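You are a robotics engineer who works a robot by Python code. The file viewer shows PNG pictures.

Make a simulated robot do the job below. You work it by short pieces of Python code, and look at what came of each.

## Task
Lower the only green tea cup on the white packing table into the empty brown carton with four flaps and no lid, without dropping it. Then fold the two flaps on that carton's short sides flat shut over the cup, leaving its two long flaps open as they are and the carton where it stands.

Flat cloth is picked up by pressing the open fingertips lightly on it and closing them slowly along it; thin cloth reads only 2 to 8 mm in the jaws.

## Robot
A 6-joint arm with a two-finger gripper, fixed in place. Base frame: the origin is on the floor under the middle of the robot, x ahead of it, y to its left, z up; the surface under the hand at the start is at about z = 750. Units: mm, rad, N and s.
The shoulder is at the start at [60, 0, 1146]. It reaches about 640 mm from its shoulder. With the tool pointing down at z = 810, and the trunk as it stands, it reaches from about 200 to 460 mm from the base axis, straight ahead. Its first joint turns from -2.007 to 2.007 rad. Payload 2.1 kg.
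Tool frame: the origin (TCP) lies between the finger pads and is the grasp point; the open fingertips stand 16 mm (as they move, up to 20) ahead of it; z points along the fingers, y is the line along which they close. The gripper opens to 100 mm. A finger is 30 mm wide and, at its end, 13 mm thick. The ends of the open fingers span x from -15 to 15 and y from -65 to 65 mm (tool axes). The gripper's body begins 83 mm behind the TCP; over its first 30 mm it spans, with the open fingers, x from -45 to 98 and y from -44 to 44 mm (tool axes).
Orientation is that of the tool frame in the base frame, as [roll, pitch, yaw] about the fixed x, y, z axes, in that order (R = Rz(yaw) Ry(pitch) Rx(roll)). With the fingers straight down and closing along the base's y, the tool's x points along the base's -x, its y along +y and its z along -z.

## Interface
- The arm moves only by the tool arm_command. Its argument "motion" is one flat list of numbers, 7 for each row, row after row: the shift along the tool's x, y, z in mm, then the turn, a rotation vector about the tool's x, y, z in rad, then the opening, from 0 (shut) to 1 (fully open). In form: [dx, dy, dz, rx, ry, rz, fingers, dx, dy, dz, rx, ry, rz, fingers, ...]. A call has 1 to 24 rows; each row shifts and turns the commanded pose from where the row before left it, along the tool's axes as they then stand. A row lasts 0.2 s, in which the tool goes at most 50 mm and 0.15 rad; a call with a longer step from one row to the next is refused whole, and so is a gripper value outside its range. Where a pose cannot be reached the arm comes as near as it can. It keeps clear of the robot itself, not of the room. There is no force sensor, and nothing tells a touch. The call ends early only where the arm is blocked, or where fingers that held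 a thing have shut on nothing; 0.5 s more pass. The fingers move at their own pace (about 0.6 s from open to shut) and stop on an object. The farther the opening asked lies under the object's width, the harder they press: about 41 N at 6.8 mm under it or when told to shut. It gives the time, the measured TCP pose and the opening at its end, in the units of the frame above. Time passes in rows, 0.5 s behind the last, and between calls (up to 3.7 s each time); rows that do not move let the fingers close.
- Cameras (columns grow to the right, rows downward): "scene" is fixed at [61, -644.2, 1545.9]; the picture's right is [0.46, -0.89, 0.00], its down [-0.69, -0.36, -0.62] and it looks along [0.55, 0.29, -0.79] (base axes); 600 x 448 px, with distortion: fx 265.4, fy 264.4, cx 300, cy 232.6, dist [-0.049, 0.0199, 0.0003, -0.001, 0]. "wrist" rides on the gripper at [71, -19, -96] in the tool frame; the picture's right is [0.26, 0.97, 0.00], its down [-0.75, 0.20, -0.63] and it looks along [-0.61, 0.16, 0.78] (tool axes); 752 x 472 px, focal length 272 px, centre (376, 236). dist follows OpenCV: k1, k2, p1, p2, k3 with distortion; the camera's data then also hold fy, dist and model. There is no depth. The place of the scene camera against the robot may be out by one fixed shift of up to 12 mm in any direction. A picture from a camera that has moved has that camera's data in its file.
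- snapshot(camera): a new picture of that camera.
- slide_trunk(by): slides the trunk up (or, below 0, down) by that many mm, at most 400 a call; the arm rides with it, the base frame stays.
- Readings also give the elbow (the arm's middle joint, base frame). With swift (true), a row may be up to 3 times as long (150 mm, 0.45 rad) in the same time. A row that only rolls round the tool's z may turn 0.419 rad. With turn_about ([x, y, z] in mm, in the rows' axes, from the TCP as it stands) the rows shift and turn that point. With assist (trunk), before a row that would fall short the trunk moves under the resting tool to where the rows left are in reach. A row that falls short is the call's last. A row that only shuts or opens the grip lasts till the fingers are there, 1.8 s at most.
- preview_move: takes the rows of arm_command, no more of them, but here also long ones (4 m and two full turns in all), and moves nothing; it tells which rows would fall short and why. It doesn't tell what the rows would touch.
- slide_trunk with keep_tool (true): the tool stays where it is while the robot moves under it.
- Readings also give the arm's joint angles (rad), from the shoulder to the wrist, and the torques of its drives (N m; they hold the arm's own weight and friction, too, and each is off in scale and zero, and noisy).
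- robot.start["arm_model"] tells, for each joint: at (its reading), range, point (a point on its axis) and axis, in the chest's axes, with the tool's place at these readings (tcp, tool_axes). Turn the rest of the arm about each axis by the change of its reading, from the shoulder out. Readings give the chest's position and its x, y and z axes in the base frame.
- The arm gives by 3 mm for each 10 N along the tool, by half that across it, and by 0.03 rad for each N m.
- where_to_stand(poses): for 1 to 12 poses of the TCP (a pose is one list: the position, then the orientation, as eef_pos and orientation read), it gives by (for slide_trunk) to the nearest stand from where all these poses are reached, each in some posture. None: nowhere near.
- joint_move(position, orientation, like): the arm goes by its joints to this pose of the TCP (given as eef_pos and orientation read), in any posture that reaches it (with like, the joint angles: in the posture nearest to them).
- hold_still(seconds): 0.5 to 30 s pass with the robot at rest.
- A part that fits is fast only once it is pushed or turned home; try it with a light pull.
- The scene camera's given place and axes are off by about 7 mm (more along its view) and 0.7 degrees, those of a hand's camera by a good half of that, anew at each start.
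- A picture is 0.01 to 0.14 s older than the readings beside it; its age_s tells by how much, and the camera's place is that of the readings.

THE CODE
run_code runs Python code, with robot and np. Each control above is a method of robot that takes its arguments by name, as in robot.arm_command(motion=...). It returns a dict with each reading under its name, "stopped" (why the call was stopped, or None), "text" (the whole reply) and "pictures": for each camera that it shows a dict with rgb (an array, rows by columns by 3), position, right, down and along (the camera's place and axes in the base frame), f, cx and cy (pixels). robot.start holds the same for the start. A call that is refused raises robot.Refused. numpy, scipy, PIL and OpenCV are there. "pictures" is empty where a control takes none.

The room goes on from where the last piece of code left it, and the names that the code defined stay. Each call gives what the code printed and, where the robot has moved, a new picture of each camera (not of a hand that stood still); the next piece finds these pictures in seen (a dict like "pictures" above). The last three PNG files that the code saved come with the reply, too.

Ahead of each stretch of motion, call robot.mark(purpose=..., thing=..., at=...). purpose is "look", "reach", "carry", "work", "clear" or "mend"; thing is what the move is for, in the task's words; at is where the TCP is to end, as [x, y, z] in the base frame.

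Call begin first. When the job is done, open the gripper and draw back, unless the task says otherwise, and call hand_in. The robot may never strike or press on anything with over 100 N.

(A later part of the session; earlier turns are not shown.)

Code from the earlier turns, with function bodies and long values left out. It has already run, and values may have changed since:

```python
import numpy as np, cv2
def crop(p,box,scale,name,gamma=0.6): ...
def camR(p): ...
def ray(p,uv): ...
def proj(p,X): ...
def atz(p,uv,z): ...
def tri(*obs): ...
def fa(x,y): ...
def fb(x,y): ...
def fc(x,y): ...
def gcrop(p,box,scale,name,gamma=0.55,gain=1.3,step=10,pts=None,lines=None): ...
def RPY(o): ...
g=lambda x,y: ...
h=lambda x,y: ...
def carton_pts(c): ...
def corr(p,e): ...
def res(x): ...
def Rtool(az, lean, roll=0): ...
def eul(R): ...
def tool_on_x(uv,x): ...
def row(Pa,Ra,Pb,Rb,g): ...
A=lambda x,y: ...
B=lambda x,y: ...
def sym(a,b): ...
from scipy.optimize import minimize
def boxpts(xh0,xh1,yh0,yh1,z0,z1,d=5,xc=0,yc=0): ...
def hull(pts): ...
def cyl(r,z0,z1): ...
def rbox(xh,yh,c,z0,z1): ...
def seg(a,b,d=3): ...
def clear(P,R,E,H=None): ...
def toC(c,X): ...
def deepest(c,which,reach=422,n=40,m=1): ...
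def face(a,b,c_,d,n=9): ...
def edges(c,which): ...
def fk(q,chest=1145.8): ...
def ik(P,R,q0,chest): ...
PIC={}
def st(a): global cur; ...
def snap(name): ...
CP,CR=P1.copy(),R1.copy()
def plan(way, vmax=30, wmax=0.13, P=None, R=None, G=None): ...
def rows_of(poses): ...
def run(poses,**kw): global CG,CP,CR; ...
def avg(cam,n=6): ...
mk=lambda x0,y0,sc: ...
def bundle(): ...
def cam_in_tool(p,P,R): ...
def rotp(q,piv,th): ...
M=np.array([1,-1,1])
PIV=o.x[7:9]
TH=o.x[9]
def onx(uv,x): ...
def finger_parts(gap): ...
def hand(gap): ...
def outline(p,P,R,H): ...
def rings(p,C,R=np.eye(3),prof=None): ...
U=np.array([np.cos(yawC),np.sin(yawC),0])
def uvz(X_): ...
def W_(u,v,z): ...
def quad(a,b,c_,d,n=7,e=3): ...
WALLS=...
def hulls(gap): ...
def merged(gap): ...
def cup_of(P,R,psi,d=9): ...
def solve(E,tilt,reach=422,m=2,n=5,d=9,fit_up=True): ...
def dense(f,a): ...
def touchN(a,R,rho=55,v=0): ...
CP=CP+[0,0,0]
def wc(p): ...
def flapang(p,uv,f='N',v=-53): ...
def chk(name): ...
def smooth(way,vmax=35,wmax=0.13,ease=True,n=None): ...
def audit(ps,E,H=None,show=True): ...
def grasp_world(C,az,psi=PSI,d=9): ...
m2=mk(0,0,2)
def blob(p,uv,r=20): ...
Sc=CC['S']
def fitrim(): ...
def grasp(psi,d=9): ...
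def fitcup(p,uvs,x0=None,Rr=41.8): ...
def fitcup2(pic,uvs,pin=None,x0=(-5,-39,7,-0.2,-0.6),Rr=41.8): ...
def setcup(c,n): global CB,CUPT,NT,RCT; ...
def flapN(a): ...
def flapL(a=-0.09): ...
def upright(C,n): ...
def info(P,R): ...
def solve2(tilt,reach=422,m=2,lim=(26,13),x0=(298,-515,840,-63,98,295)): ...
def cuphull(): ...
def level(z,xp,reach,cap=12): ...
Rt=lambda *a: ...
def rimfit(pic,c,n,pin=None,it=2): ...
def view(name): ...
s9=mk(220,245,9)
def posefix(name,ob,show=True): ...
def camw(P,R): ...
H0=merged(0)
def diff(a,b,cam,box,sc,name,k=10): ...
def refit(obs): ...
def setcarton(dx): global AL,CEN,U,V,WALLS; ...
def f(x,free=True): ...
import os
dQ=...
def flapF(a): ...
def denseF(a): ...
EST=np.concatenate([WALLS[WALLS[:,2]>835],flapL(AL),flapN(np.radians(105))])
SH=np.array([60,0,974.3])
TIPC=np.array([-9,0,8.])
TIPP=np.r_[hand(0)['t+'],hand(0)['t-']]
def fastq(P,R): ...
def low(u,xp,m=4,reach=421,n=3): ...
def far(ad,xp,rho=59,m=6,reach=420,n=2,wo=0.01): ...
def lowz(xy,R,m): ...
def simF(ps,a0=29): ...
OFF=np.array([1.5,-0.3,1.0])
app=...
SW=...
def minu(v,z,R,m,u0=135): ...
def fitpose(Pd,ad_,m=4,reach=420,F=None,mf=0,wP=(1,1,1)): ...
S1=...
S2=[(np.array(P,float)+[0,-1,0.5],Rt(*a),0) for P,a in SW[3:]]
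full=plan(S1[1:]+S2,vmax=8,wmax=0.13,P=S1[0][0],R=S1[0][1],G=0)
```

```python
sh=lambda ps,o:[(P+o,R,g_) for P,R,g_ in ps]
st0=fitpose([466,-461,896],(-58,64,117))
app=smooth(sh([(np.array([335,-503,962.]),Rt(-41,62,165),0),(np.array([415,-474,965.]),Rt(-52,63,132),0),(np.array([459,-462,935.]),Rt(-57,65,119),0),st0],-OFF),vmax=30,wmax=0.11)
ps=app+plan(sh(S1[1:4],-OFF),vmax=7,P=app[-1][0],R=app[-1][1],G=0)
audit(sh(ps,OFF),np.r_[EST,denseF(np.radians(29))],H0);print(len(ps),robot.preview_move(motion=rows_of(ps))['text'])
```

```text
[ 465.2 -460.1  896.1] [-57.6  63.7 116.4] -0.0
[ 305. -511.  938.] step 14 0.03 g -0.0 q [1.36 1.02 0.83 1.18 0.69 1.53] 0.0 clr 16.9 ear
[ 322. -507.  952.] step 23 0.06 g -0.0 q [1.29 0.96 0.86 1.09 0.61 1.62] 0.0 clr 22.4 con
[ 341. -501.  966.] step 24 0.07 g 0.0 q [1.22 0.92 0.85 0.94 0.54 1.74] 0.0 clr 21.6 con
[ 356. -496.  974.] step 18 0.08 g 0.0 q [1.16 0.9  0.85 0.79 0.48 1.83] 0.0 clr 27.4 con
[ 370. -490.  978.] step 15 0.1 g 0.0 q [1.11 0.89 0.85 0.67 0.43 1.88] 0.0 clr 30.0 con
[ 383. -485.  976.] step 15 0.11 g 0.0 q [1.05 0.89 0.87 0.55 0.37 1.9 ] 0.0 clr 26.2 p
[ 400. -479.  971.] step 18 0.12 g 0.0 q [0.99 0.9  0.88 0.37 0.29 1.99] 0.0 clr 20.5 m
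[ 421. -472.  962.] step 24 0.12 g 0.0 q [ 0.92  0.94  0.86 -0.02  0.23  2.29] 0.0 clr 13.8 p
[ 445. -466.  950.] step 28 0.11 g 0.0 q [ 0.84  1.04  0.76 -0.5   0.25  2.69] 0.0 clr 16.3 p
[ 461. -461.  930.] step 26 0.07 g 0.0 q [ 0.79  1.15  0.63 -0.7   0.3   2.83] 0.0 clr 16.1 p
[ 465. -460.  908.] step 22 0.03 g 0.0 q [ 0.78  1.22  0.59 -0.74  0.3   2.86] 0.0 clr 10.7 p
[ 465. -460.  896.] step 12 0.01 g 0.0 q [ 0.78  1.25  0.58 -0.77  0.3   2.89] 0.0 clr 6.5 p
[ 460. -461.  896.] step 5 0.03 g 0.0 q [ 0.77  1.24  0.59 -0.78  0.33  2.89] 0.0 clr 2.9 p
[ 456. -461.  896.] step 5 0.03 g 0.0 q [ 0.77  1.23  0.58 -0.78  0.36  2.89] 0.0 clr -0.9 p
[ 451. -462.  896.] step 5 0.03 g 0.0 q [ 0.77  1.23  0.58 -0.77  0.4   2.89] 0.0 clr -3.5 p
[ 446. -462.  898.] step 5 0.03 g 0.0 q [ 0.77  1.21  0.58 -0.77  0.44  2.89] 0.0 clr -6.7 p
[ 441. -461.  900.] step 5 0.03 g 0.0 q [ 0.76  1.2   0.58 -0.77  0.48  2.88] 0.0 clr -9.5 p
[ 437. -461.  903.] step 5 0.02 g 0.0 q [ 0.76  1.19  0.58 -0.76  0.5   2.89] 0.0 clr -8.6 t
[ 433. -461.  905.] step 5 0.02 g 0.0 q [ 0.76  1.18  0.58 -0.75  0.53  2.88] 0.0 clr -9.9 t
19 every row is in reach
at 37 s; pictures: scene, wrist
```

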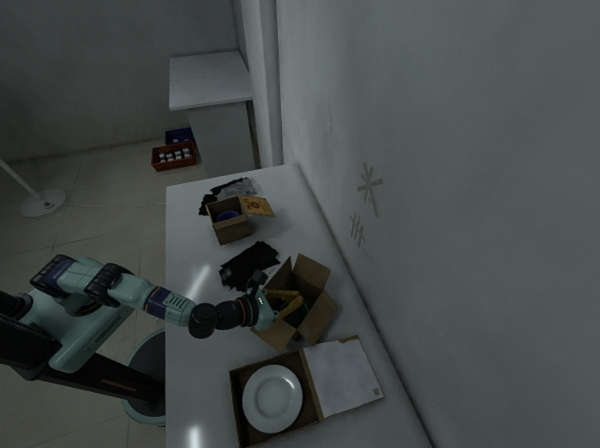

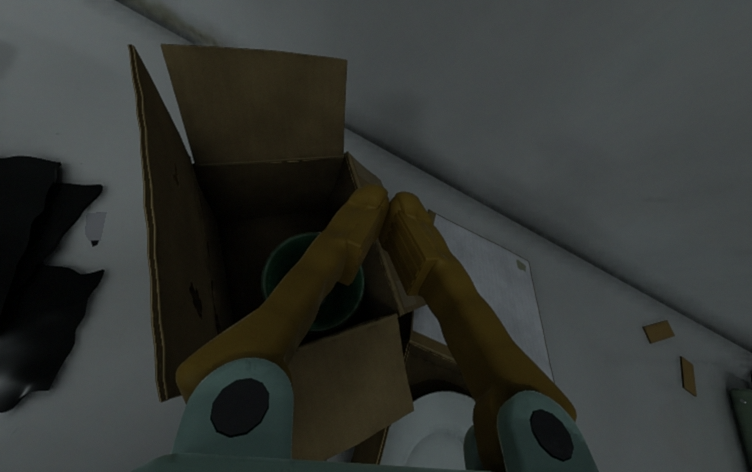

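```python
app=smooth(sh([(np.array([335,-503,962.]),Rt(-41,61,165),0),(np.array([415,-474,971.]),Rt(-52,61,134),0),(np.array([459,-461,938.]),Rt(-56,64.5,120),0),st0],-OFF),vmax=24,wmax=0.1)
t_=robot.preview_move(motion=rows_of(app))['text'];print(t_,[clear(P+OFF,R,np.r_[EST,denseF(np.radians(29))],H0).min().round() for P,R,_ in app])
assert t_.startswith('every')
robot.mark(purpose='reach',thing="the carton's far short flap",at=st0[0].round().tolist())
a=run(app)
if not a['stopped'] and np.linalg.norm(np.array(a['eef_pos'])-CP)<4:
    robot.mark(purpose='work',thing="the carton's far short flap",at=[354,-488,912])
    run(plan(sh(S1[1:4],-OFF),vmax=7))
snap('R');view('R');os.remove('c.png')
```

```text
every row is in reach [np.float64(16.0), np.float64(22.0), np.float64(19.0), np.float64(25.0), np.float64(31.0), np.float64(30.0), np.float64(28.0), np.float64(23.0), np.float64(19.0), np.float64(23.0), np.float64(18.0), np.float64(16.0), np.float64(10.0), np.float64(7.0)]
t 39.9 stop None P [465.6, -460.7, 895.5] o [2.07, -0.413, 0.351] g 0.0 q [0.775, 1.248, 0.0, 0.583, -0.798, 0.29, 2.913] chest 974.3 tau [0.52, -6.22, 0.03, -4.81, -0.15, -0.63, -0.01]
  err [ 1.9 -0.9  0.4] [-0.004 -0.005  0.001]
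t 41.6 stop None P [433.1, -460.4, 906.2] o [2.163, -0.347, 0.168] g 0.0 q [0.764, 1.176, 0.0, 0.593, -0.754, 0.522, 2.889] chest 974.3 tau [-0.06, -6.1, 0.31, -4.65, -0.32, -0.52, -0.02]
  err [1.5 0.4 2.2] [-0.003 -0.001  0.001]
at 42 s; pictures: scene, wrist, a.png, b.png
```

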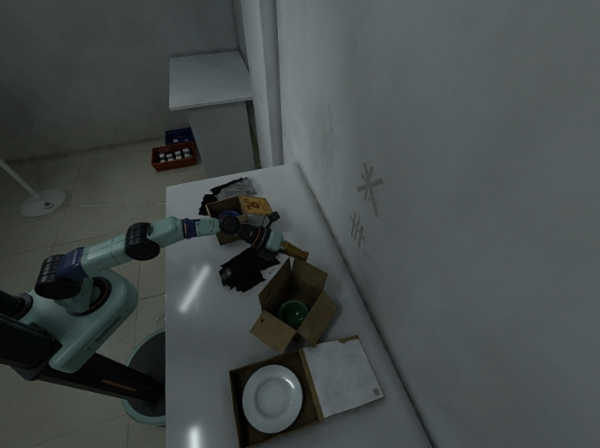

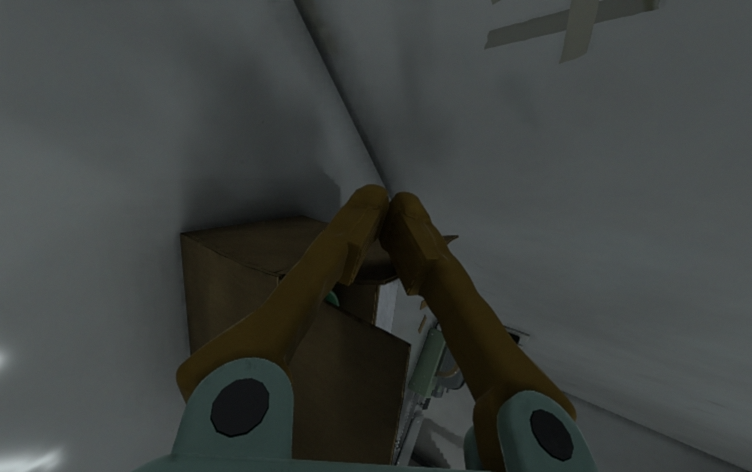

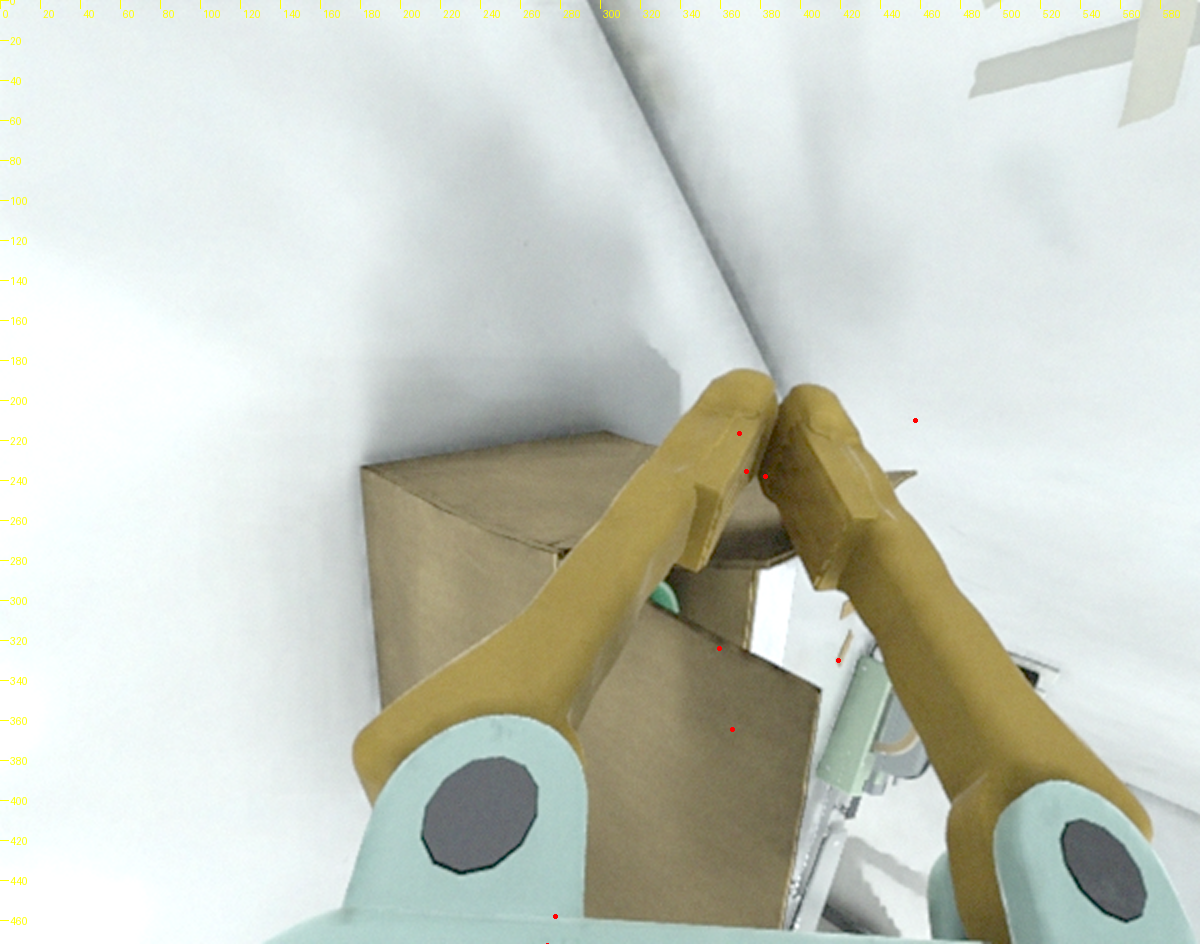

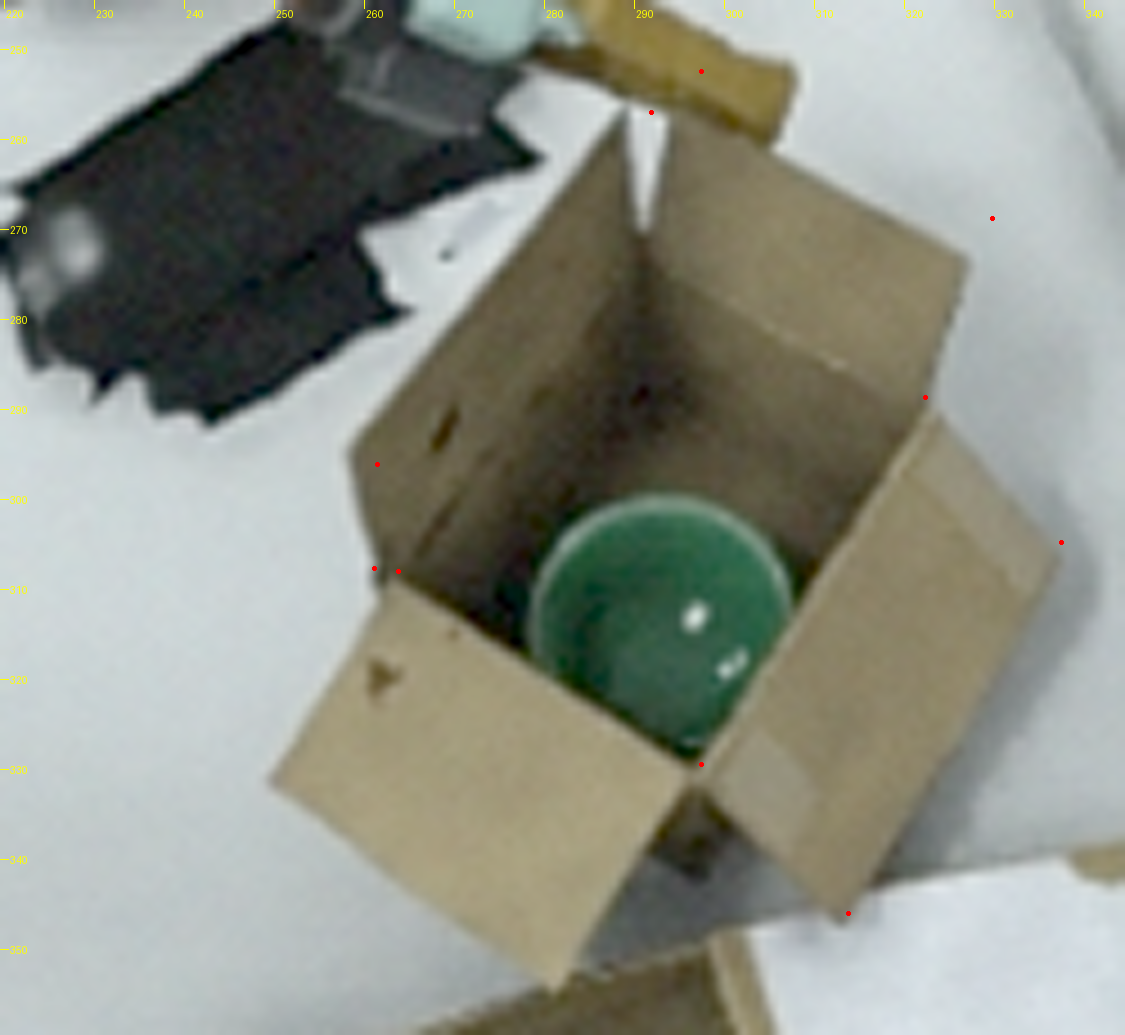

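```python
PIC['R']['w']=avg('wrist');PIC['R']['s']=avg('scene')
p=PIC['R'];cR=camw(p['P']+dQ[:3],p['R'])
sobs={'lFR':(1062,559),'lNR':(840,928),'tNR':(695,781),'lNL':(345,452),'hNL':(392,581)}
wobs={'bFL':(360,466),'lFL':(821,689)}
dx=refit([(Sc,k,s9(*v),0.4) for k,v in sobs.items()]+[(cR,k,m2(*v),1.5) for k,v in wobs.items()]);setcarton(dx);print(np.degrees(AL))
print('far',flapang(Sc,s9(972,259),'F',-53),flapang(cR,m2(918,471),'F',-53))
diff('R','Q','s',(220,240,350,360),7,'c.png',k=4)
gcrop(p['w'],(250,170,480,380),5,'a.png',gain=3,step=20)
```

```text
shift [-3.4 -0.9] yaw, long flap change [-0.9  6.8] [-0.4 -0.1  0.1  0.  -0.4 -1.1  0.1  0.6  0.4 -0.7  3.   1.1 -0.8 -0.2]
1.603369268268017
far (array([15.7]), array([0.2, 0.2])) (array([15.1]), array([-1.5,  0.1]))
at 42 s; pictures: c.png, a.png
```

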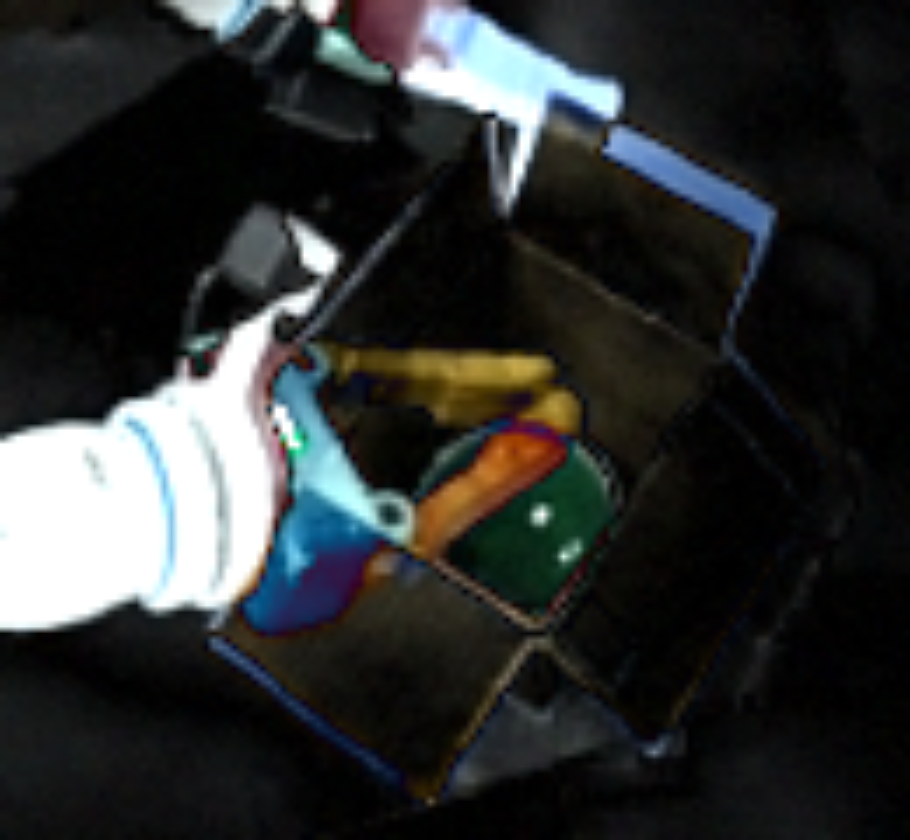

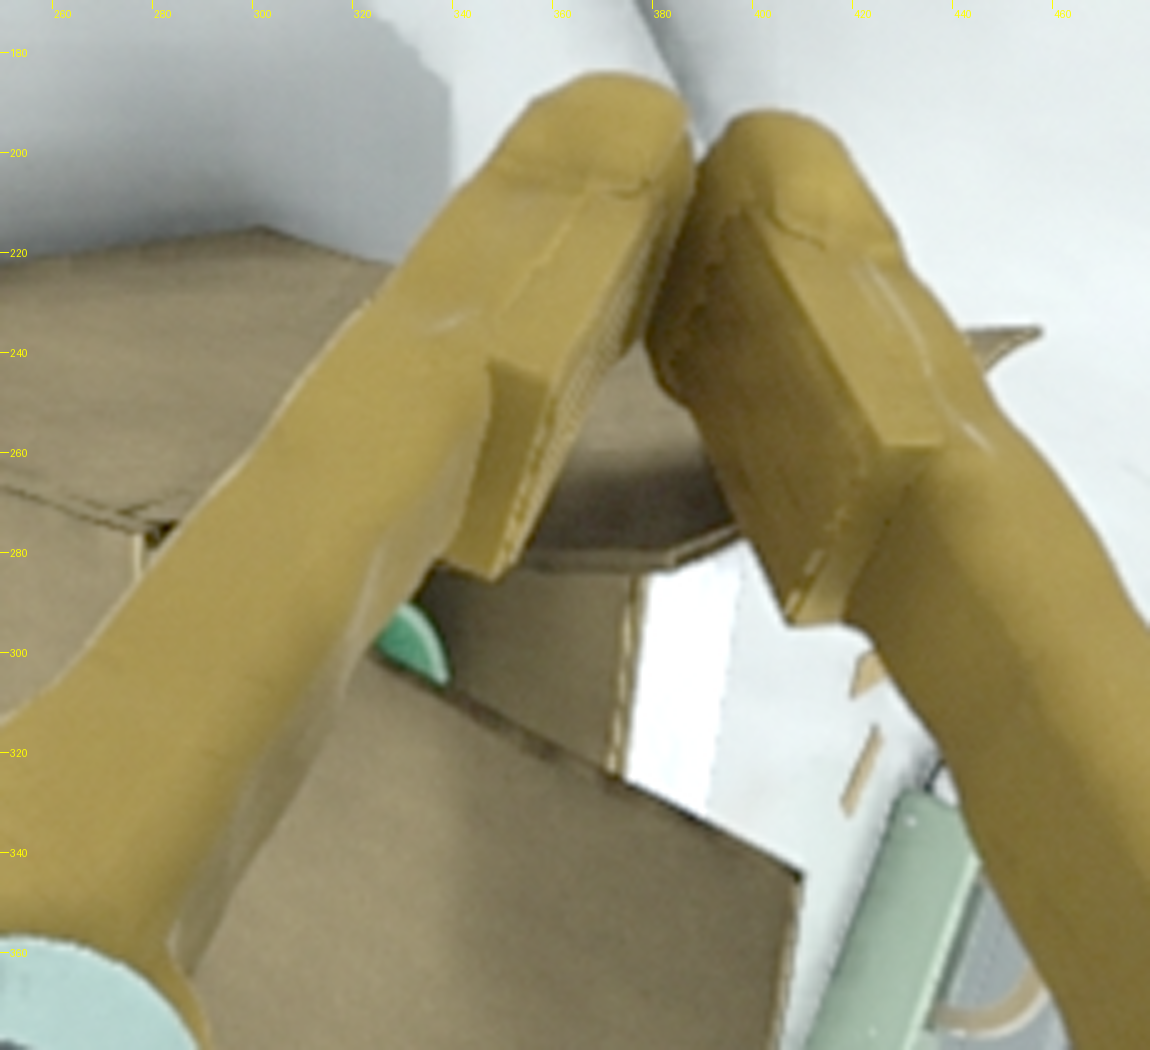

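```python
EST=np.concatenate([WALLS[WALLS[:,2]>835],flapL(AL),flapN(np.radians(105))])
S3=[fitpose(*a) for a in [([429,-461,908],(-68,58,114)),([433,-465,921],(-62,58,128)),([436,-470,926],(-54,58.5,156)),([436,-475,923],(-47,60,183)),([428,-481,922],(-46,60,189)),
  ([417,-484,923.5],(-46,59,191)),([406,-487,923.5],(-46,58,192)),([395,-489,922.5],(-46,57,192.5)),([383,-490,921],(-46,55.5,193)),([372,-490,918.5],(-46.5,53.5,193)),([361,-489.5,916],(-46.5,51.3,193)),([350,-488.5,913],(-46.5,49.3,193))]]
full=plan(S3,vmax=8,wmax=0.13,P=CP+OFF,R=CR,G=0);simF(full,16);print(len(full))
```

```text
[ 429. -461.  908.] [-68.   57.6 113.9] 0.0
[ 433. -465.  921.] [-61.9  58.1 128. ] 1.3
[ 436. -470.  926.] [-53.9  58.5 156. ] -0.0
[ 436. -475.  923.] [-47.   60.1 183. ] -0.0
[ 428. -481.  922.] [-46.   60.4 189. ] -0.0
[ 417.  -484.   923.5] [-46.  59. 191.] 0.1
[ 406.  -487.   923.5] [-46.  58. 192.] 0.9
[ 395.  -489.   922.5] [-46.   57.  192.5] 2.3
[ 383. -490.  921.] [-46.1  55.5 192.9] 1.5
[ 372.  -490.   918.5] [-46.4  53.5 193. ] 0.9
[ 361.  -489.5  916. ] [-46.5  51.3 193. ] 1.6
[ 350.  -488.5  913. ] [-46.5  49.3 193. ] 1.0
[ 429. -461.  908.] uv [95. 32.] low 886.6 flap 11 top 917.3 d 1.2 | clr 7.0 m reach 419.1 [0.54 2.88]
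[ 431. -463.  914.] uv [98. 31.] low 892.7 flap 11 top 917.3 d 4.5 | clr 8.6 m reach 418.9 [0.5  2.88]
[ 433. -465.  921.] uv [100.  29.] low 899.0 flap 11 top 917.3 d 8.7 | clr 11.1 p reach 418.7 [0.46 2.86]
[ 434. -466.  922.] uv [102.  29.] low 900.3 flap 11 top 917.3 d 9.7 | clr 11.4 m reach 419.3 [0.45 2.87]
[ 434. -468.  923.] uv [103.  28.] low 901.8 flap 11 top 917.3 d 9.7 | clr 11.7 m reach 419.7 [0.44 2.87]
[ 435. -469.  925.] uv [105.  28.] low 903.5 flap 11 top 917.3 d 9.7 | clr 12.1 m reach 419.9 [0.43 2.87]
[ 436. -470.  926.] uv [107.  27.] low 905.5 flap 11 top 917.3 d 9.6 | clr 12.5 m reach 420.0 [0.42 2.88]
[ 436. -471.  925.] uv [107.  27.] low 905.7 flap 11 top 917.3 d 7.9 | clr 11.2 m reach 420.2 [0.41 2.88]
[ 436. -473.  924.] uv [108.  27.] low 905.5 flap 11 top 917.3 d 6.0 | clr 10.0 m reach 420.3 [0.4  2.88]
[ 436. -474.  924.] uv [109.  26.] low 905.3 flap 11 top 917.3 d 3.9 | clr 8.7 m reach 420.2 [0.39 2.88]
[ 436. -475.  923.] uv [110.  26.] low 904.7 flap 11 top 917.3 d 1.6 | clr 7.5 m reach 420.0 [0.38 2.87]
[ 432. -478.  922.] uv [107.  23.] low 903.9 flap 7 top 918.0 d 0.9 | clr 7.0 m reach 420.0 [0.38 2.86]
[ 428. -481.  922.] uv [103.  20.] low 903.1 flap 1 top 918.5 d 0.9 | clr 6.6 body reach 420.0 [0.39 2.85]
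[ 422. -482.  923.] uv [98. 18.] low 903.7 flap -3 top 918.4 d 1.0 | clr 7.7 body reach 419.9 [0.41 2.86]
[ 417. -484.  923.] uv [93. 16.] low 904.4 flap -6 top 918.1 d 1.2 | clr 8.6 m reach 419.9 [0.43 2.86]
[ 411. -486.  923.] uv [87. 14.] low 904.4 flap -9 top 917.7 d 0.8 | clr 8.4 con reach 419.5 [0.44 2.85]
[ 406. -487.  923.] uv [82. 12.] low 904.3 flap -13 top 916.8 d 1.0 | clr 8.0 con reach 419.1 [0.45 2.84]
[ 400. -488.  923.] uv [77. 11.] low 903.8 flap -17 top 915.5 d 1.3 | clr 6.5 con reach 418.3 [0.46 2.82]
[ 395. -489.  922.] uv [71. 10.] low 903.3 flap -19 top 914.8 d 0.9 | clr 6.3 con reach 417.5 [0.46 2.8 ]
[ 389. -490.  922.] uv [65.  9.] low 902.5 flap -25 top 912.1 d 1.5 | clr 5.5 con reach 416.8 [0.47 2.79]
[ 383. -490.  921.] uv [59.  8.] low 901.7 flap -29 top 910.0 d 1.5 | clr 5.5 con reach 416.1 [0.49 2.78]
[ 378. -490.  920.] uv [53.  8.] low 900.3 flap -32 top 908.2 d 1.0 | clr 5.1 con reach 415.8 [0.5  2.79]
[ 372. -490.  918.] uv [48.  7.] low 899.0 flap -36 top 905.5 d 1.1 | clr 4.9 con reach 415.6 [0.52 2.8 ]
[ 366. -490.  917.] uv [42.  7.] low 897.7 flap -40 top 902.6 d 1.3 | clr 5.2 con reach 415.7 [0.55 2.81]
[ 361. -490.  916.] uv [36.  7.] low 896.4 flap -44 top 899.4 d 1.7 | clr 5.6 con reach 415.8 [0.57 2.81]
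[ 355. -489.  914.] uv [31.  7.] low 894.9 flap -47 top 896.9 d 0.9 | clr 5.4 con reach 415.5 [0.59 2.81]
[ 350. -489.  913.] uv [25.  8.] low 893.3 flap -51 top 893.3 d 1.5 | clr 5.0 con reach 415.3 [0.61 2.81]
27
at 42 s; pictures: none, as the robot has not moved
```

```python
S3[3]=fitpose([437,-474,921.5],(-47,60,183));S3[4]=fitpose([428,-479,923],(-46,60,188));S3[5]=fitpose([417,-483,924],(-46,59,191));S3[6]=fitpose([406,-486,924],(-46,58,192))
OFF=np.array([1.5,0,1.3])
ps=plan(sh(S3[:4],-OFF),vmax=14,wmax=0.14);ps+=plan(sh(S3[4:7],-OFF),vmax=7,P=ps[-1][0],R=ps[-1][1],G=0)
t_=robot.preview_move(motion=rows_of(ps))['text'];print(t_,[float(clear(P+OFF,R,EST,H0).min().round()) for P,R,_ in ps])
assert t_.startswith('every')
robot.mark(purpose='work',thing="the carton's far short flap",at=[350,-488,913])
run(ps);snap('S');PIC['S']['s']=avg('scene');view('S');diff('S','R','s',(220,240,350,360),5,'c.png',k=4)
```

```text
[ 437.  -474.   921.5] [-47.  60. 183.] -0.0
[ 428. -479.  923.] [-46.  60. 188.] 0.6
[ 417. -483.  924.] [-46.  59. 191.] 0.8
[ 406. -486.  924.] [-46.  58. 192.] 1.7
every row is in reach [7.0, 9.0, 11.0, 11.0, 12.0, 12.0, 13.0, 11.0, 9.0, 8.0, 6.0, 7.0, 7.0, 8.0, 9.0, 9.0, 9.0]
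t 45.3 stop None P [405.0, -487.0, 923.9] o [-2.813, -0.978, -1.184] g 0.0 q [1.025, 1.121, 0.0, 0.614, 0.464, 0.445, 2.808] chest 974.3 tau [0.16, -5.83, 0.03, -4.85, 0.25, -0.72, -0.02]
  err [ 0.5 -1.   1.2] [ 0.002 -0.004  0.006]
at 45 s; pictures: scene, wrist, a.png, b.png, c.png
```

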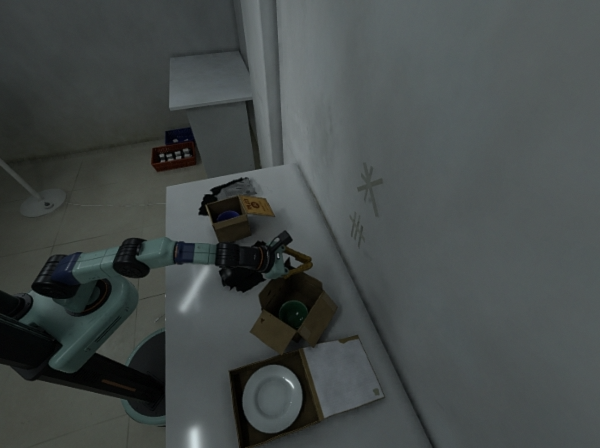

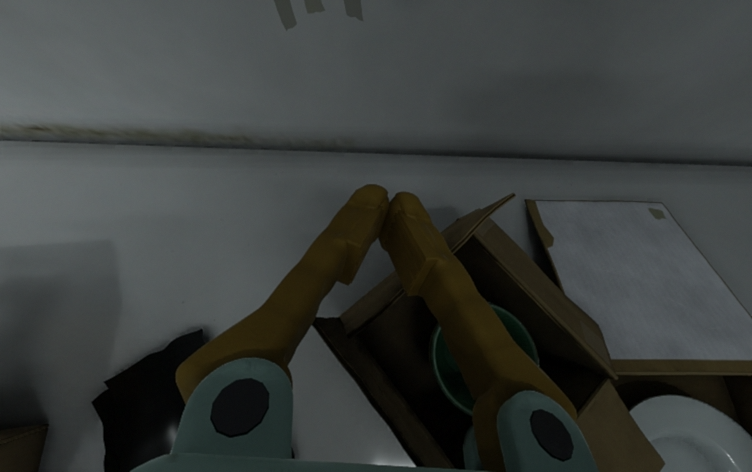

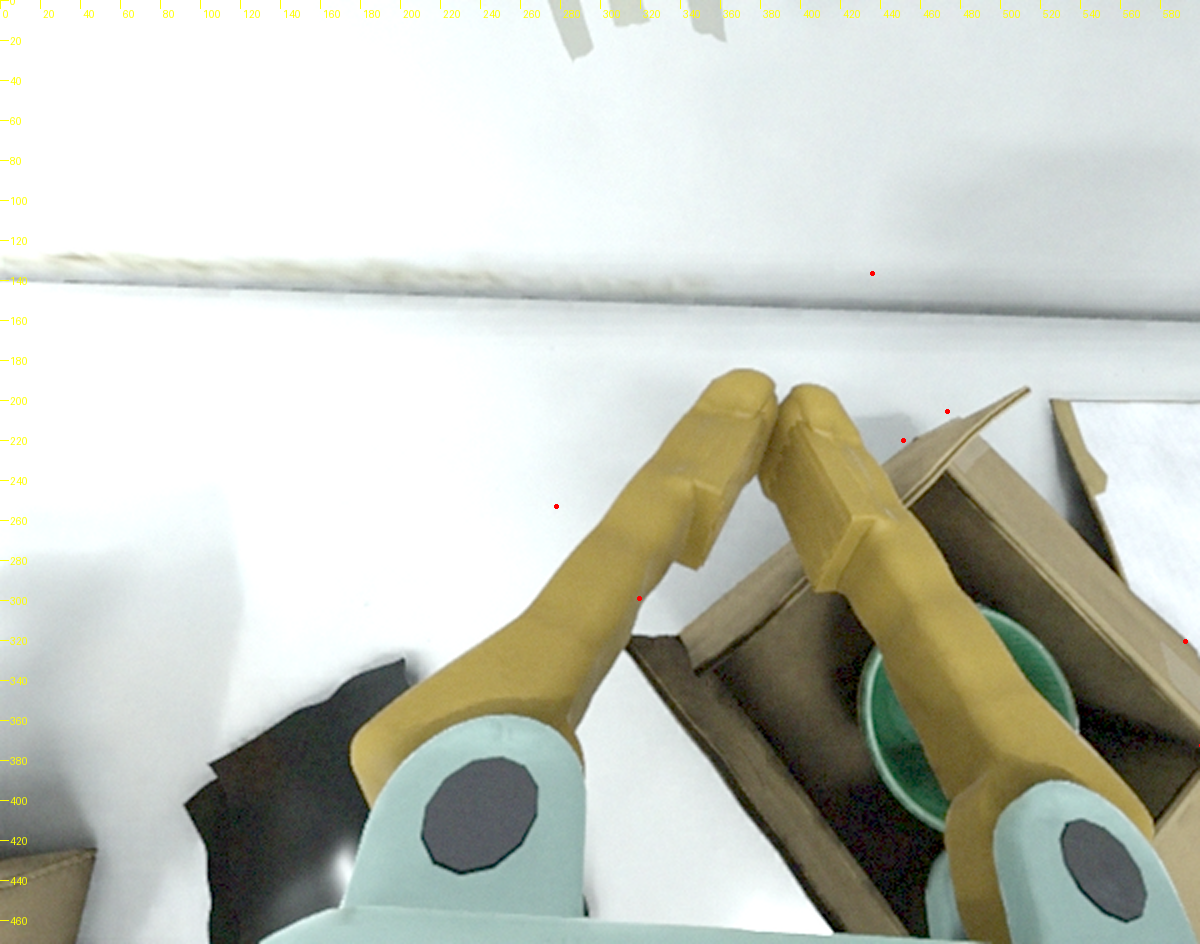

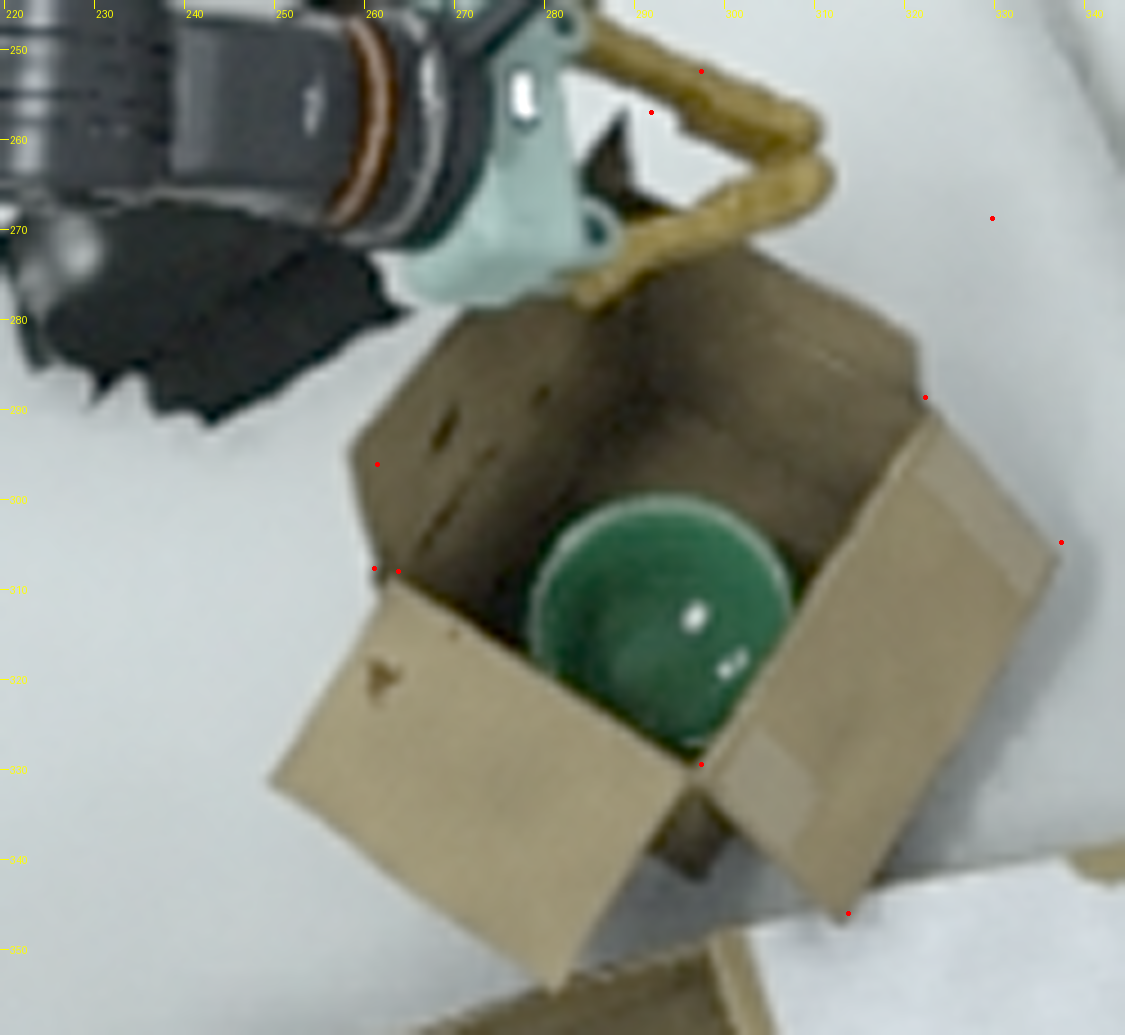

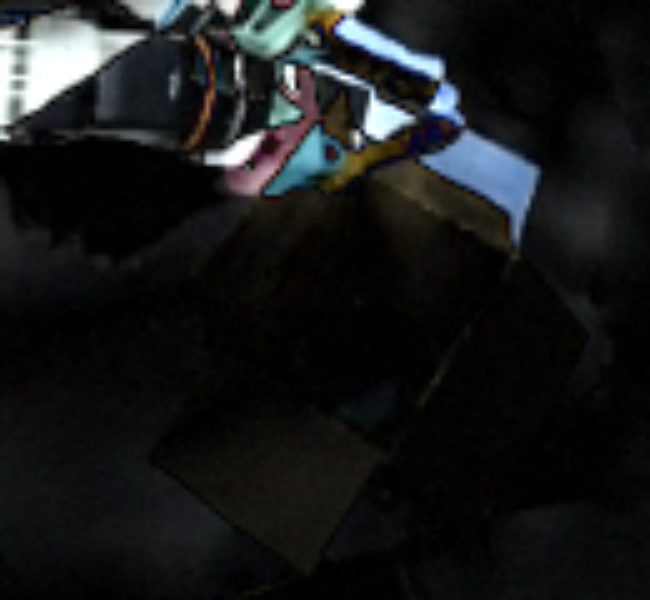

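```python
print('far',flapang(Sc,s9(918,338),'F',-53))
ps=plan(sh(S3[7:],-OFF),vmax=13)
t_=robot.preview_move(motion=rows_of(ps))['text'];print(t_);assert t_.startswith('every')
run(ps);snap('T');PIC['T']['s']=avg('scene');view('T');diff('T','S','s',(220,240,350,360),5,'c.png',k=4)
```

```text
far (array([-11.2]), array([0.3, 0.2]))
every row is in reach
t 46.8 stop None P [347.8, -488.4, 913.4] o [-2.877, -0.832, -1.154] g 0.0 q [1.134, 1.026, 0.0, 0.726, 0.45, 0.6, 2.777] chest 974.3 tau [-0.27, -5.57, 0.15, -4.7, 0.2, -0.63, 0.05]
  err [-0.7  0.1  1.7] [ 0.002 -0.006  0.004]
at 47 s; pictures: scene, wrist, a.png, b.png, c.png
```

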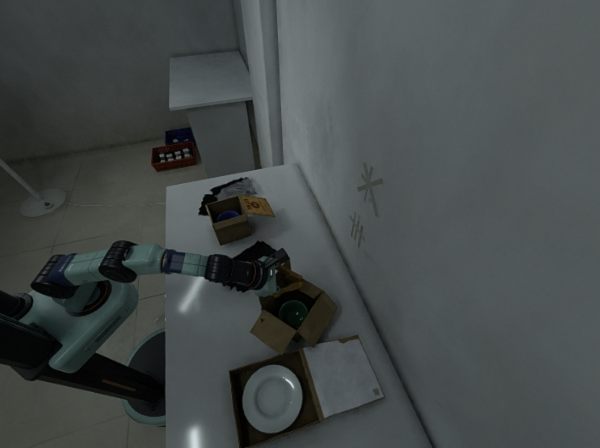

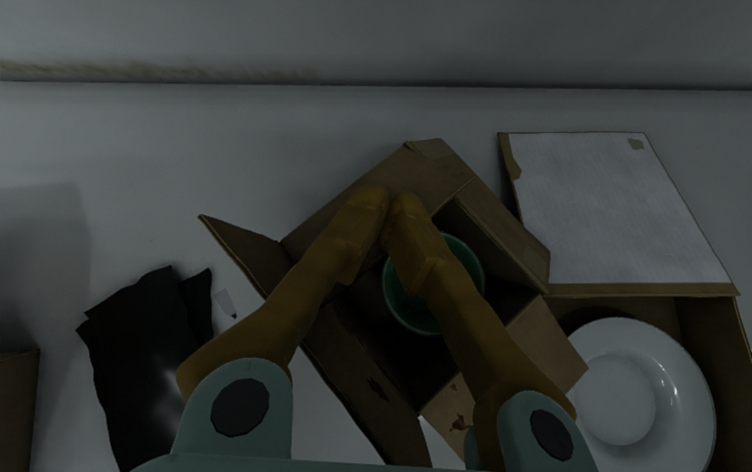

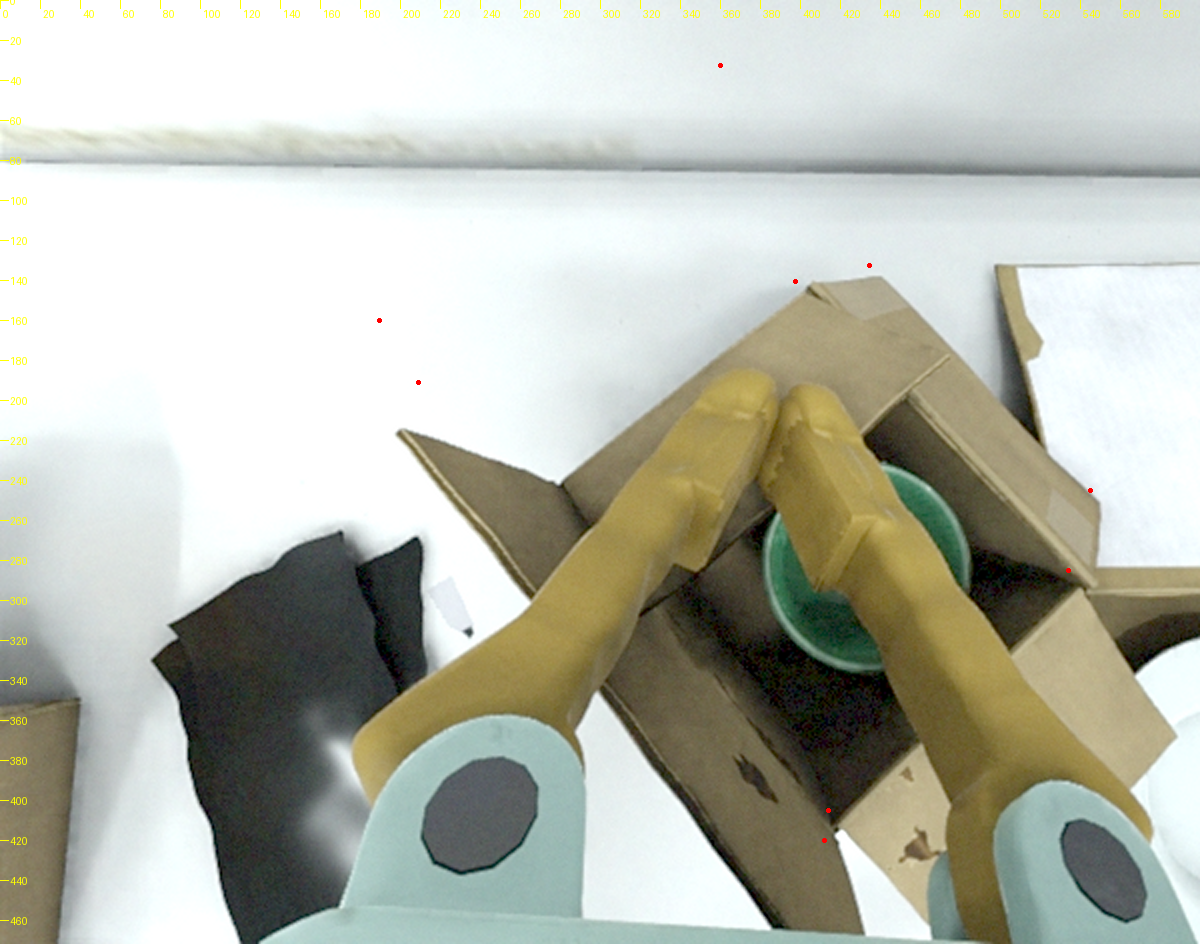

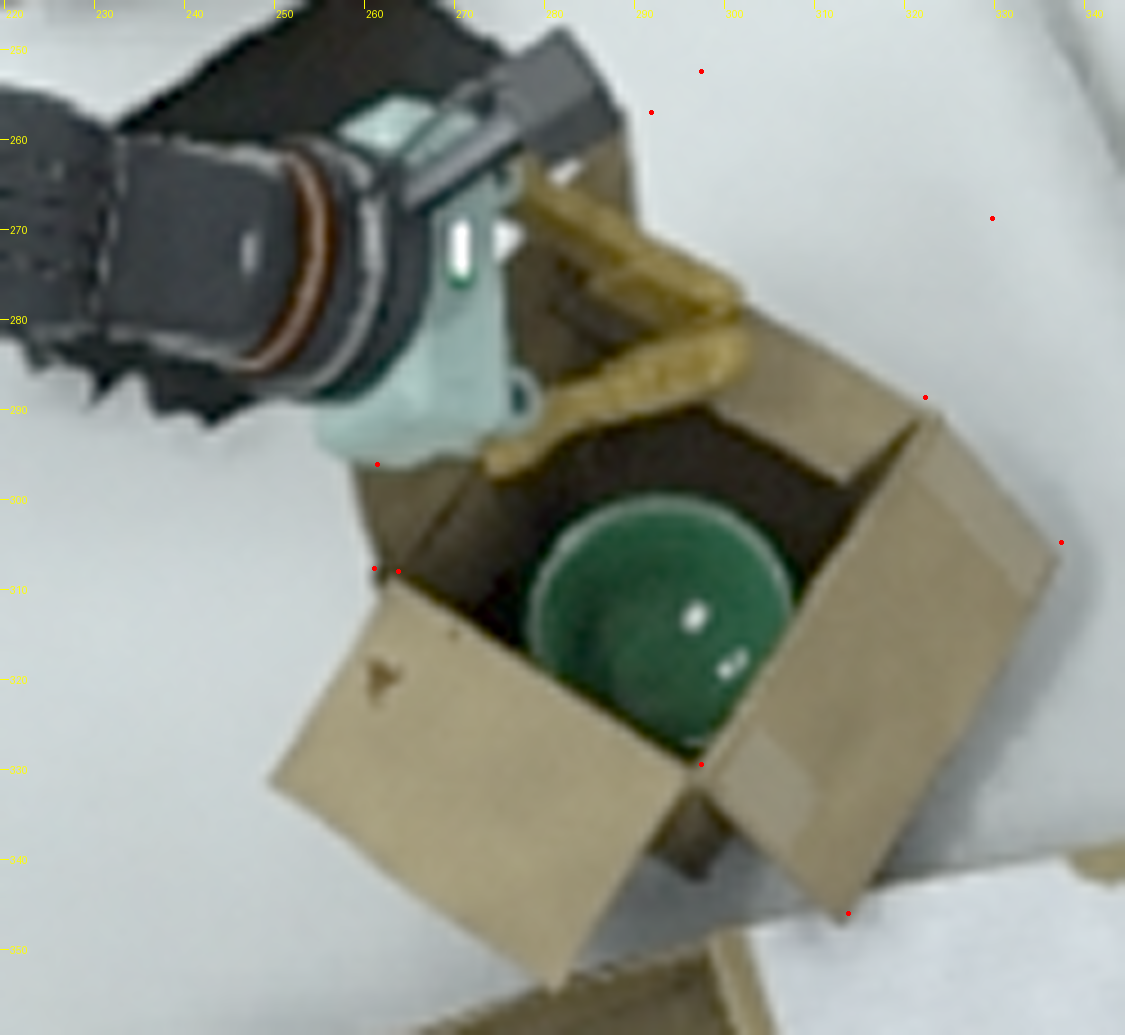

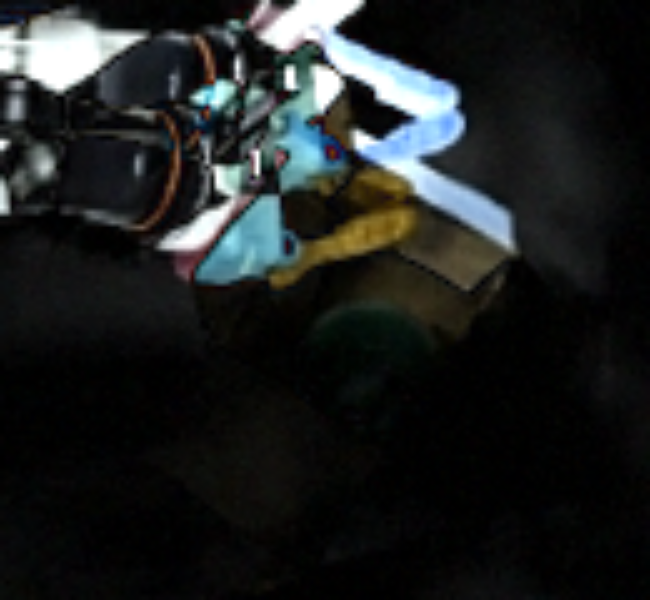

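```python
p=PIC['T'];cT_=camw(p['P']+dQ[:3],p['R'])
Y=tri((cT_,m2(951,357)),(Sc,s9(845,486)));print('far tip right',uvz(Y[0]).round(1),Y[1],flapang(cT_,m2(951,357),'F',-53))
def press(u,zl,xp,reach=420,cap=10):
    def pr(x): return x[:3],Rtool(*x[3:6]/100)
    def con(x):
        P,R=pr(x);T=uvz(P+R@TIPC)[0];q6,q7=fastq(P,R);lo=(P+TIPP@R.T)[:,2].min()
        return np.r_[clear(P,R,EST,H0)-x[6],cap-x[6],reach-np.linalg.norm(P-220*R[:,2]-SH),u+.2-T[0],T[0]-u+.2,30-abs(T[1]),zl+.1-lo,lo-zl+.1]
    x0=np.r_[xp,0.]
    r=minimize(lambda x:-x[6]+0.004*np.sum((x[3:6]-xp[3:])**2),x0,constraints={'type':'ineq','fun':con},method='SLSQP',options={'maxiter':80,'eps':1e-2,'ftol':1e-3},bounds=[(250,480),(-560,-430),(840,960),(-160,30),(20,150),(120,440),(-20,20)])
    P,R=pr(r.x);ce=clear(P,R,EST,H0)
    print(u,zl,P.round(1),np.degrees(r.x[3:6]/100).round(1),'v',uvz(P+R@TIPC)[0,1].round(),'clr',{k:round(float(v),1) for k,v in zip(H0,ce) if v<ce.min()+1},con(r.x).min().round(1),np.round(fastq(P,R),2));return r.x[:6]
for r0 in (310,250,190):
    xp=np.array([330.,-500,870,-40,110,r0])
    for u,zl in ((12,851.5),(14,870),(20,888)): xp=press(u,zl,xp)
```

```text
far tip right [[ 14.3 -53.3 892.9]] [0.0, 0.0] (array([-51.7]), array([-2. ,  0.4]))
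12 851.5 [ 331.1 -520.7  868.9] [-32.4  74.6 178.3] v -30.0 clr {'body': -5.1} -0.0 [0.75 1.23]
14 870 [ 332.8 -520.8  887.3] [-31.7  75.7 178.4] v -30.0 clr {'body': -4.3} -0.0 [0.77 1.26]
20 888 [ 338.8 -521.2  905. ] [-31.7  77.4 178.7] v -30.0 clr {'body': -4.0} -0.1 [0.76 1.27]
12 851.5 [ 335.  -517.6  872.7] [-34.8  64.1 148.1] v -30.0 clr {'body': -6.6, 'fl': -6.1} -0.0 [0.65 1.09]
14 870 [ 336.6 -517.3  890.7] [-32.8  68.1 147.9] v -30.0 clr {'body': -5.7} -0.3 [0.7  0.99]
20 888 [ 341.3 -516.9  908.1] [-30.6  76.  145. ] v -30.0 clr {'body': -6.2} -0.0 [0.77 0.74]
12 851.5 [ 334.8 -496.4  871.9] [-25.5  66.6 107.1] v -13.0 clr {'body': -7.2} -0.0 [0.84 0.21]
14 870 [ 336.1 -512.9  889.5] [-31.   68.2 101.6] v -30.0 clr {'body': -0.7} -0.0 [0.74 0.16]
20 888 [ 342.1 -513.2  907.2] [-31.6  68.7  99.5] v -30.0 clr {'body': -3.2} -0.0 [0.73 0.18]
at 47 s; pictures: none, as the robot has not moved
```

```python
ERF=quad(W_(-69,-57,855),W_(69,-57,855),W_(68,-108,804),W_(-69,-108,804))
def press(u,zl,xp,gap,reach=419,cap=10,F=None):
    H_=hulls(gap);tp=hand(gap)['t-'];tc=rotp(np.array([-9,7.5,8.]),PIV,-TH*gap/100)*M;E=np.r_[EST,ERF]
    Hn={k:v for k,v in H_.items() if k not in('t-','p-')}
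    def pr(x): return x[:3],Rtool(*x[3:6]/100)
    def con(x):
        P,R=pr(x);T=uvz(P+R@tc)[0];lo=(P+tp@R.T)[:,2].min()
        return np.r_[clear(P,R,E,H_)-x[6],cap-x[6],reach-np.linalg.norm(P-220*R[:,2]-SH),u+.2-T[0],T[0]-u+.2,30-abs(T[1]),zl+.1-lo,lo-zl+.1]
    x0=np.r_[xp,0.]
    r=minimize(lambda x:-x[6]+0.004*np.sum((x[3:6]-xp[3:])**2),x0,constraints={'type':'ineq','fun':con},method='SLSQP',options={'maxiter':80,'eps':1e-2,'ftol':1e-3},bounds=[(250,480),(-560,-430),(840,960),(-160,30),(20,150),(120,440),(-20,20)])
    P,R=pr(r.x);ce=clear(P,R,E,H_)
    print(gap,u,zl,P.round(1),np.degrees(r.x[3:6]/100).round(1),'v',uvz(P+R@tc)[0,1].round(),'clr',{k:round(float(v),1) for k,v in zip(H_,ce) if v<ce.min()+1},con(r.x).min().round(1),np.round(fastq(P,R),2));return r.x[:6]
PR={}
for gap in (50,75,100):
    xp=np.array([315.,-520,880,-55,115,290])
    for u,zl in ((14,851.5),(16,870),(22,888)): xp=PR[gap,zl]=press(u,zl,xp,gap)
```

```text
50 14 851.5 [ 313.4 -537.3  874.5] [-37.5  74.4 170.7] v -23.0 clr {'body': 7.2, 'con': 7.2} -0.0 [0.68 1.09]
50 16 870 [ 313.7 -540.3  890.8] [-37.9  76.1 174.7] v -26.0 clr {'body': 10.0} -0.0 [0.68 1.16]
50 22 888 [ 317.8 -543.8  906.4] [-38.7  79.6 178. ] v -30.0 clr {'body': 10.0} -0.0 [0.68 1.15]
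75 14 851.5 [ 308.5 -536.8  876. ] [-37.4  72.1 171.3] v -11.0 clr {'body': 10.0, 'con': 10.0} -0.0 [0.68 1.19]
75 16 870 [ 310.3 -537.   894.6] [-37.5  72.1 171.3] v -11.0 clr {'body': 10.4} -0.0 [0.67 1.24]
75 22 888 [ 315.8 -538.5  912.4] [-38.   72.7 171.4] v -13.0 clr {'body': 10.0} -0.0 [0.66 1.31]
100 14 851.5 [ 306.5 -534.7  878.5] [-37.1  69.4 169.6] v 3.0 clr {'body': 10.0} -0.0 [0.68 1.26]
100 16 870 [ 308.2 -534.8  897.1] [-37.4  69.5 169.6] v 3.0 clr {'body': 10.9} -0.0 [0.67 1.31]
100 22 888 [ 313.9 -535.5  914.8] [-37.9  69.7 169.7] v 2.0 clr {'body': 10.5} -0.0 [0.66 1.4 ]
at 47 s; pictures: none, as the robot has not moved
```

```python
RP=Rt(-37.7,69.8,169.6);OFF=np.array([1.2,-0.3,1.0]);H100=hulls(100)
app=smooth(sh([(np.array([340,-498,942.]),Rt(-44,55,187),0.1),(np.array([322,-526,948.]),Rt(-39.5,67,174),0.65),(np.array([314,-535.5,924.]),RP,1.0)],-OFF),vmax=20,wmax=0.11)
audit(sh(app,OFF),np.r_[EST,ERF,denseF(np.radians(-52))])
prs=plan(sh([(np.array([308.5,-535,897.]),RP,1.0,9),(np.array([305.5,-534.8,881.]),RP,1.0,6)],-OFF),P=app[-1][0],R=RP,G=1)
a=-52
for P,R,_ in sh(prs,OFF):
    while clear(P,R,denseF(np.radians(a)),H100).min()<0.8: a-=.5
    print(P.round(1),a,clear(P,R,np.r_[EST,ERF],H100).min().round(1))
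print(robot.preview_move(motion=rows_of(app+prs))['text'])
```

```text
[ 348. -490.  919.] step 8 0.03 g 0.02 q [1.14 1.02 0.72 0.47 0.6  2.73] 0.0 clr 4.9 con
[ 344. -494.  932.] step 14 0.07 g 0.06 q [1.16 0.99 0.75 0.55 0.59 2.59] 0.0 clr 10.4 con
[ 339. -500.  945.] step 15 0.09 g 0.14 q [1.2  0.98 0.76 0.68 0.59 2.41] 0.0 clr 16.8 con
[ 334. -507.  953.] step 12 0.1 g 0.28 q [1.23 0.98 0.76 0.82 0.58 2.19] 0.0 clr 19.6 con
[ 329. -514.  956.] step 10 0.1 g 0.42 q [1.26 1.01 0.75 0.98 0.58 1.96] 0.0 clr 17.4 con
[ 325. -522.  953.] step 10 0.09 g 0.57 q [1.3  1.05 0.73 1.12 0.6  1.75] 0.0 clr 19.9 con
[ 320. -529.  943.] step 13 0.07 g 0.74 q [1.32 1.12 0.68 1.23 0.63 1.59] 0.0 clr 20.7 ear
[ 316. -533.  931.] step 13 0.05 g 0.91 q [1.34 1.19 0.62 1.28 0.66 1.49] 0.0 clr 13.0 ear
[ 314. -536.  924.] step 7 0.03 g 1.0 q [1.35 1.23 0.58 1.3  0.67 1.45] 0.0 clr 7.1 t-
Traceback (most recent call last):
  File "code74", line 5, in <module>
    prs=plan(sh([(np.array([308.5,-535,897.]),RP,1.0,9),(np.array([305.5,-534.8,881.]),RP,1.0,6)],-OFF),P=app[-1][0],R=RP,G=1)
             ~~^^^^^^^^^^^^^^^^^^^^^^^^^^^^^^^^^^^^^^^^^^^^^^^^^^^^^^^^^^^^^^^^^^^^^^^^^^^^^^^^^^^^^^^^
  File "code66", line 2, in <lambda>
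    sh=lambda ps,o:[(P+o,R,g_) for P,R,g_ in ps]
                                   ^^^^^^
ValueError: too many values to unpack (expected 3)
at 47 s; pictures: none, as the robot has not moved
```

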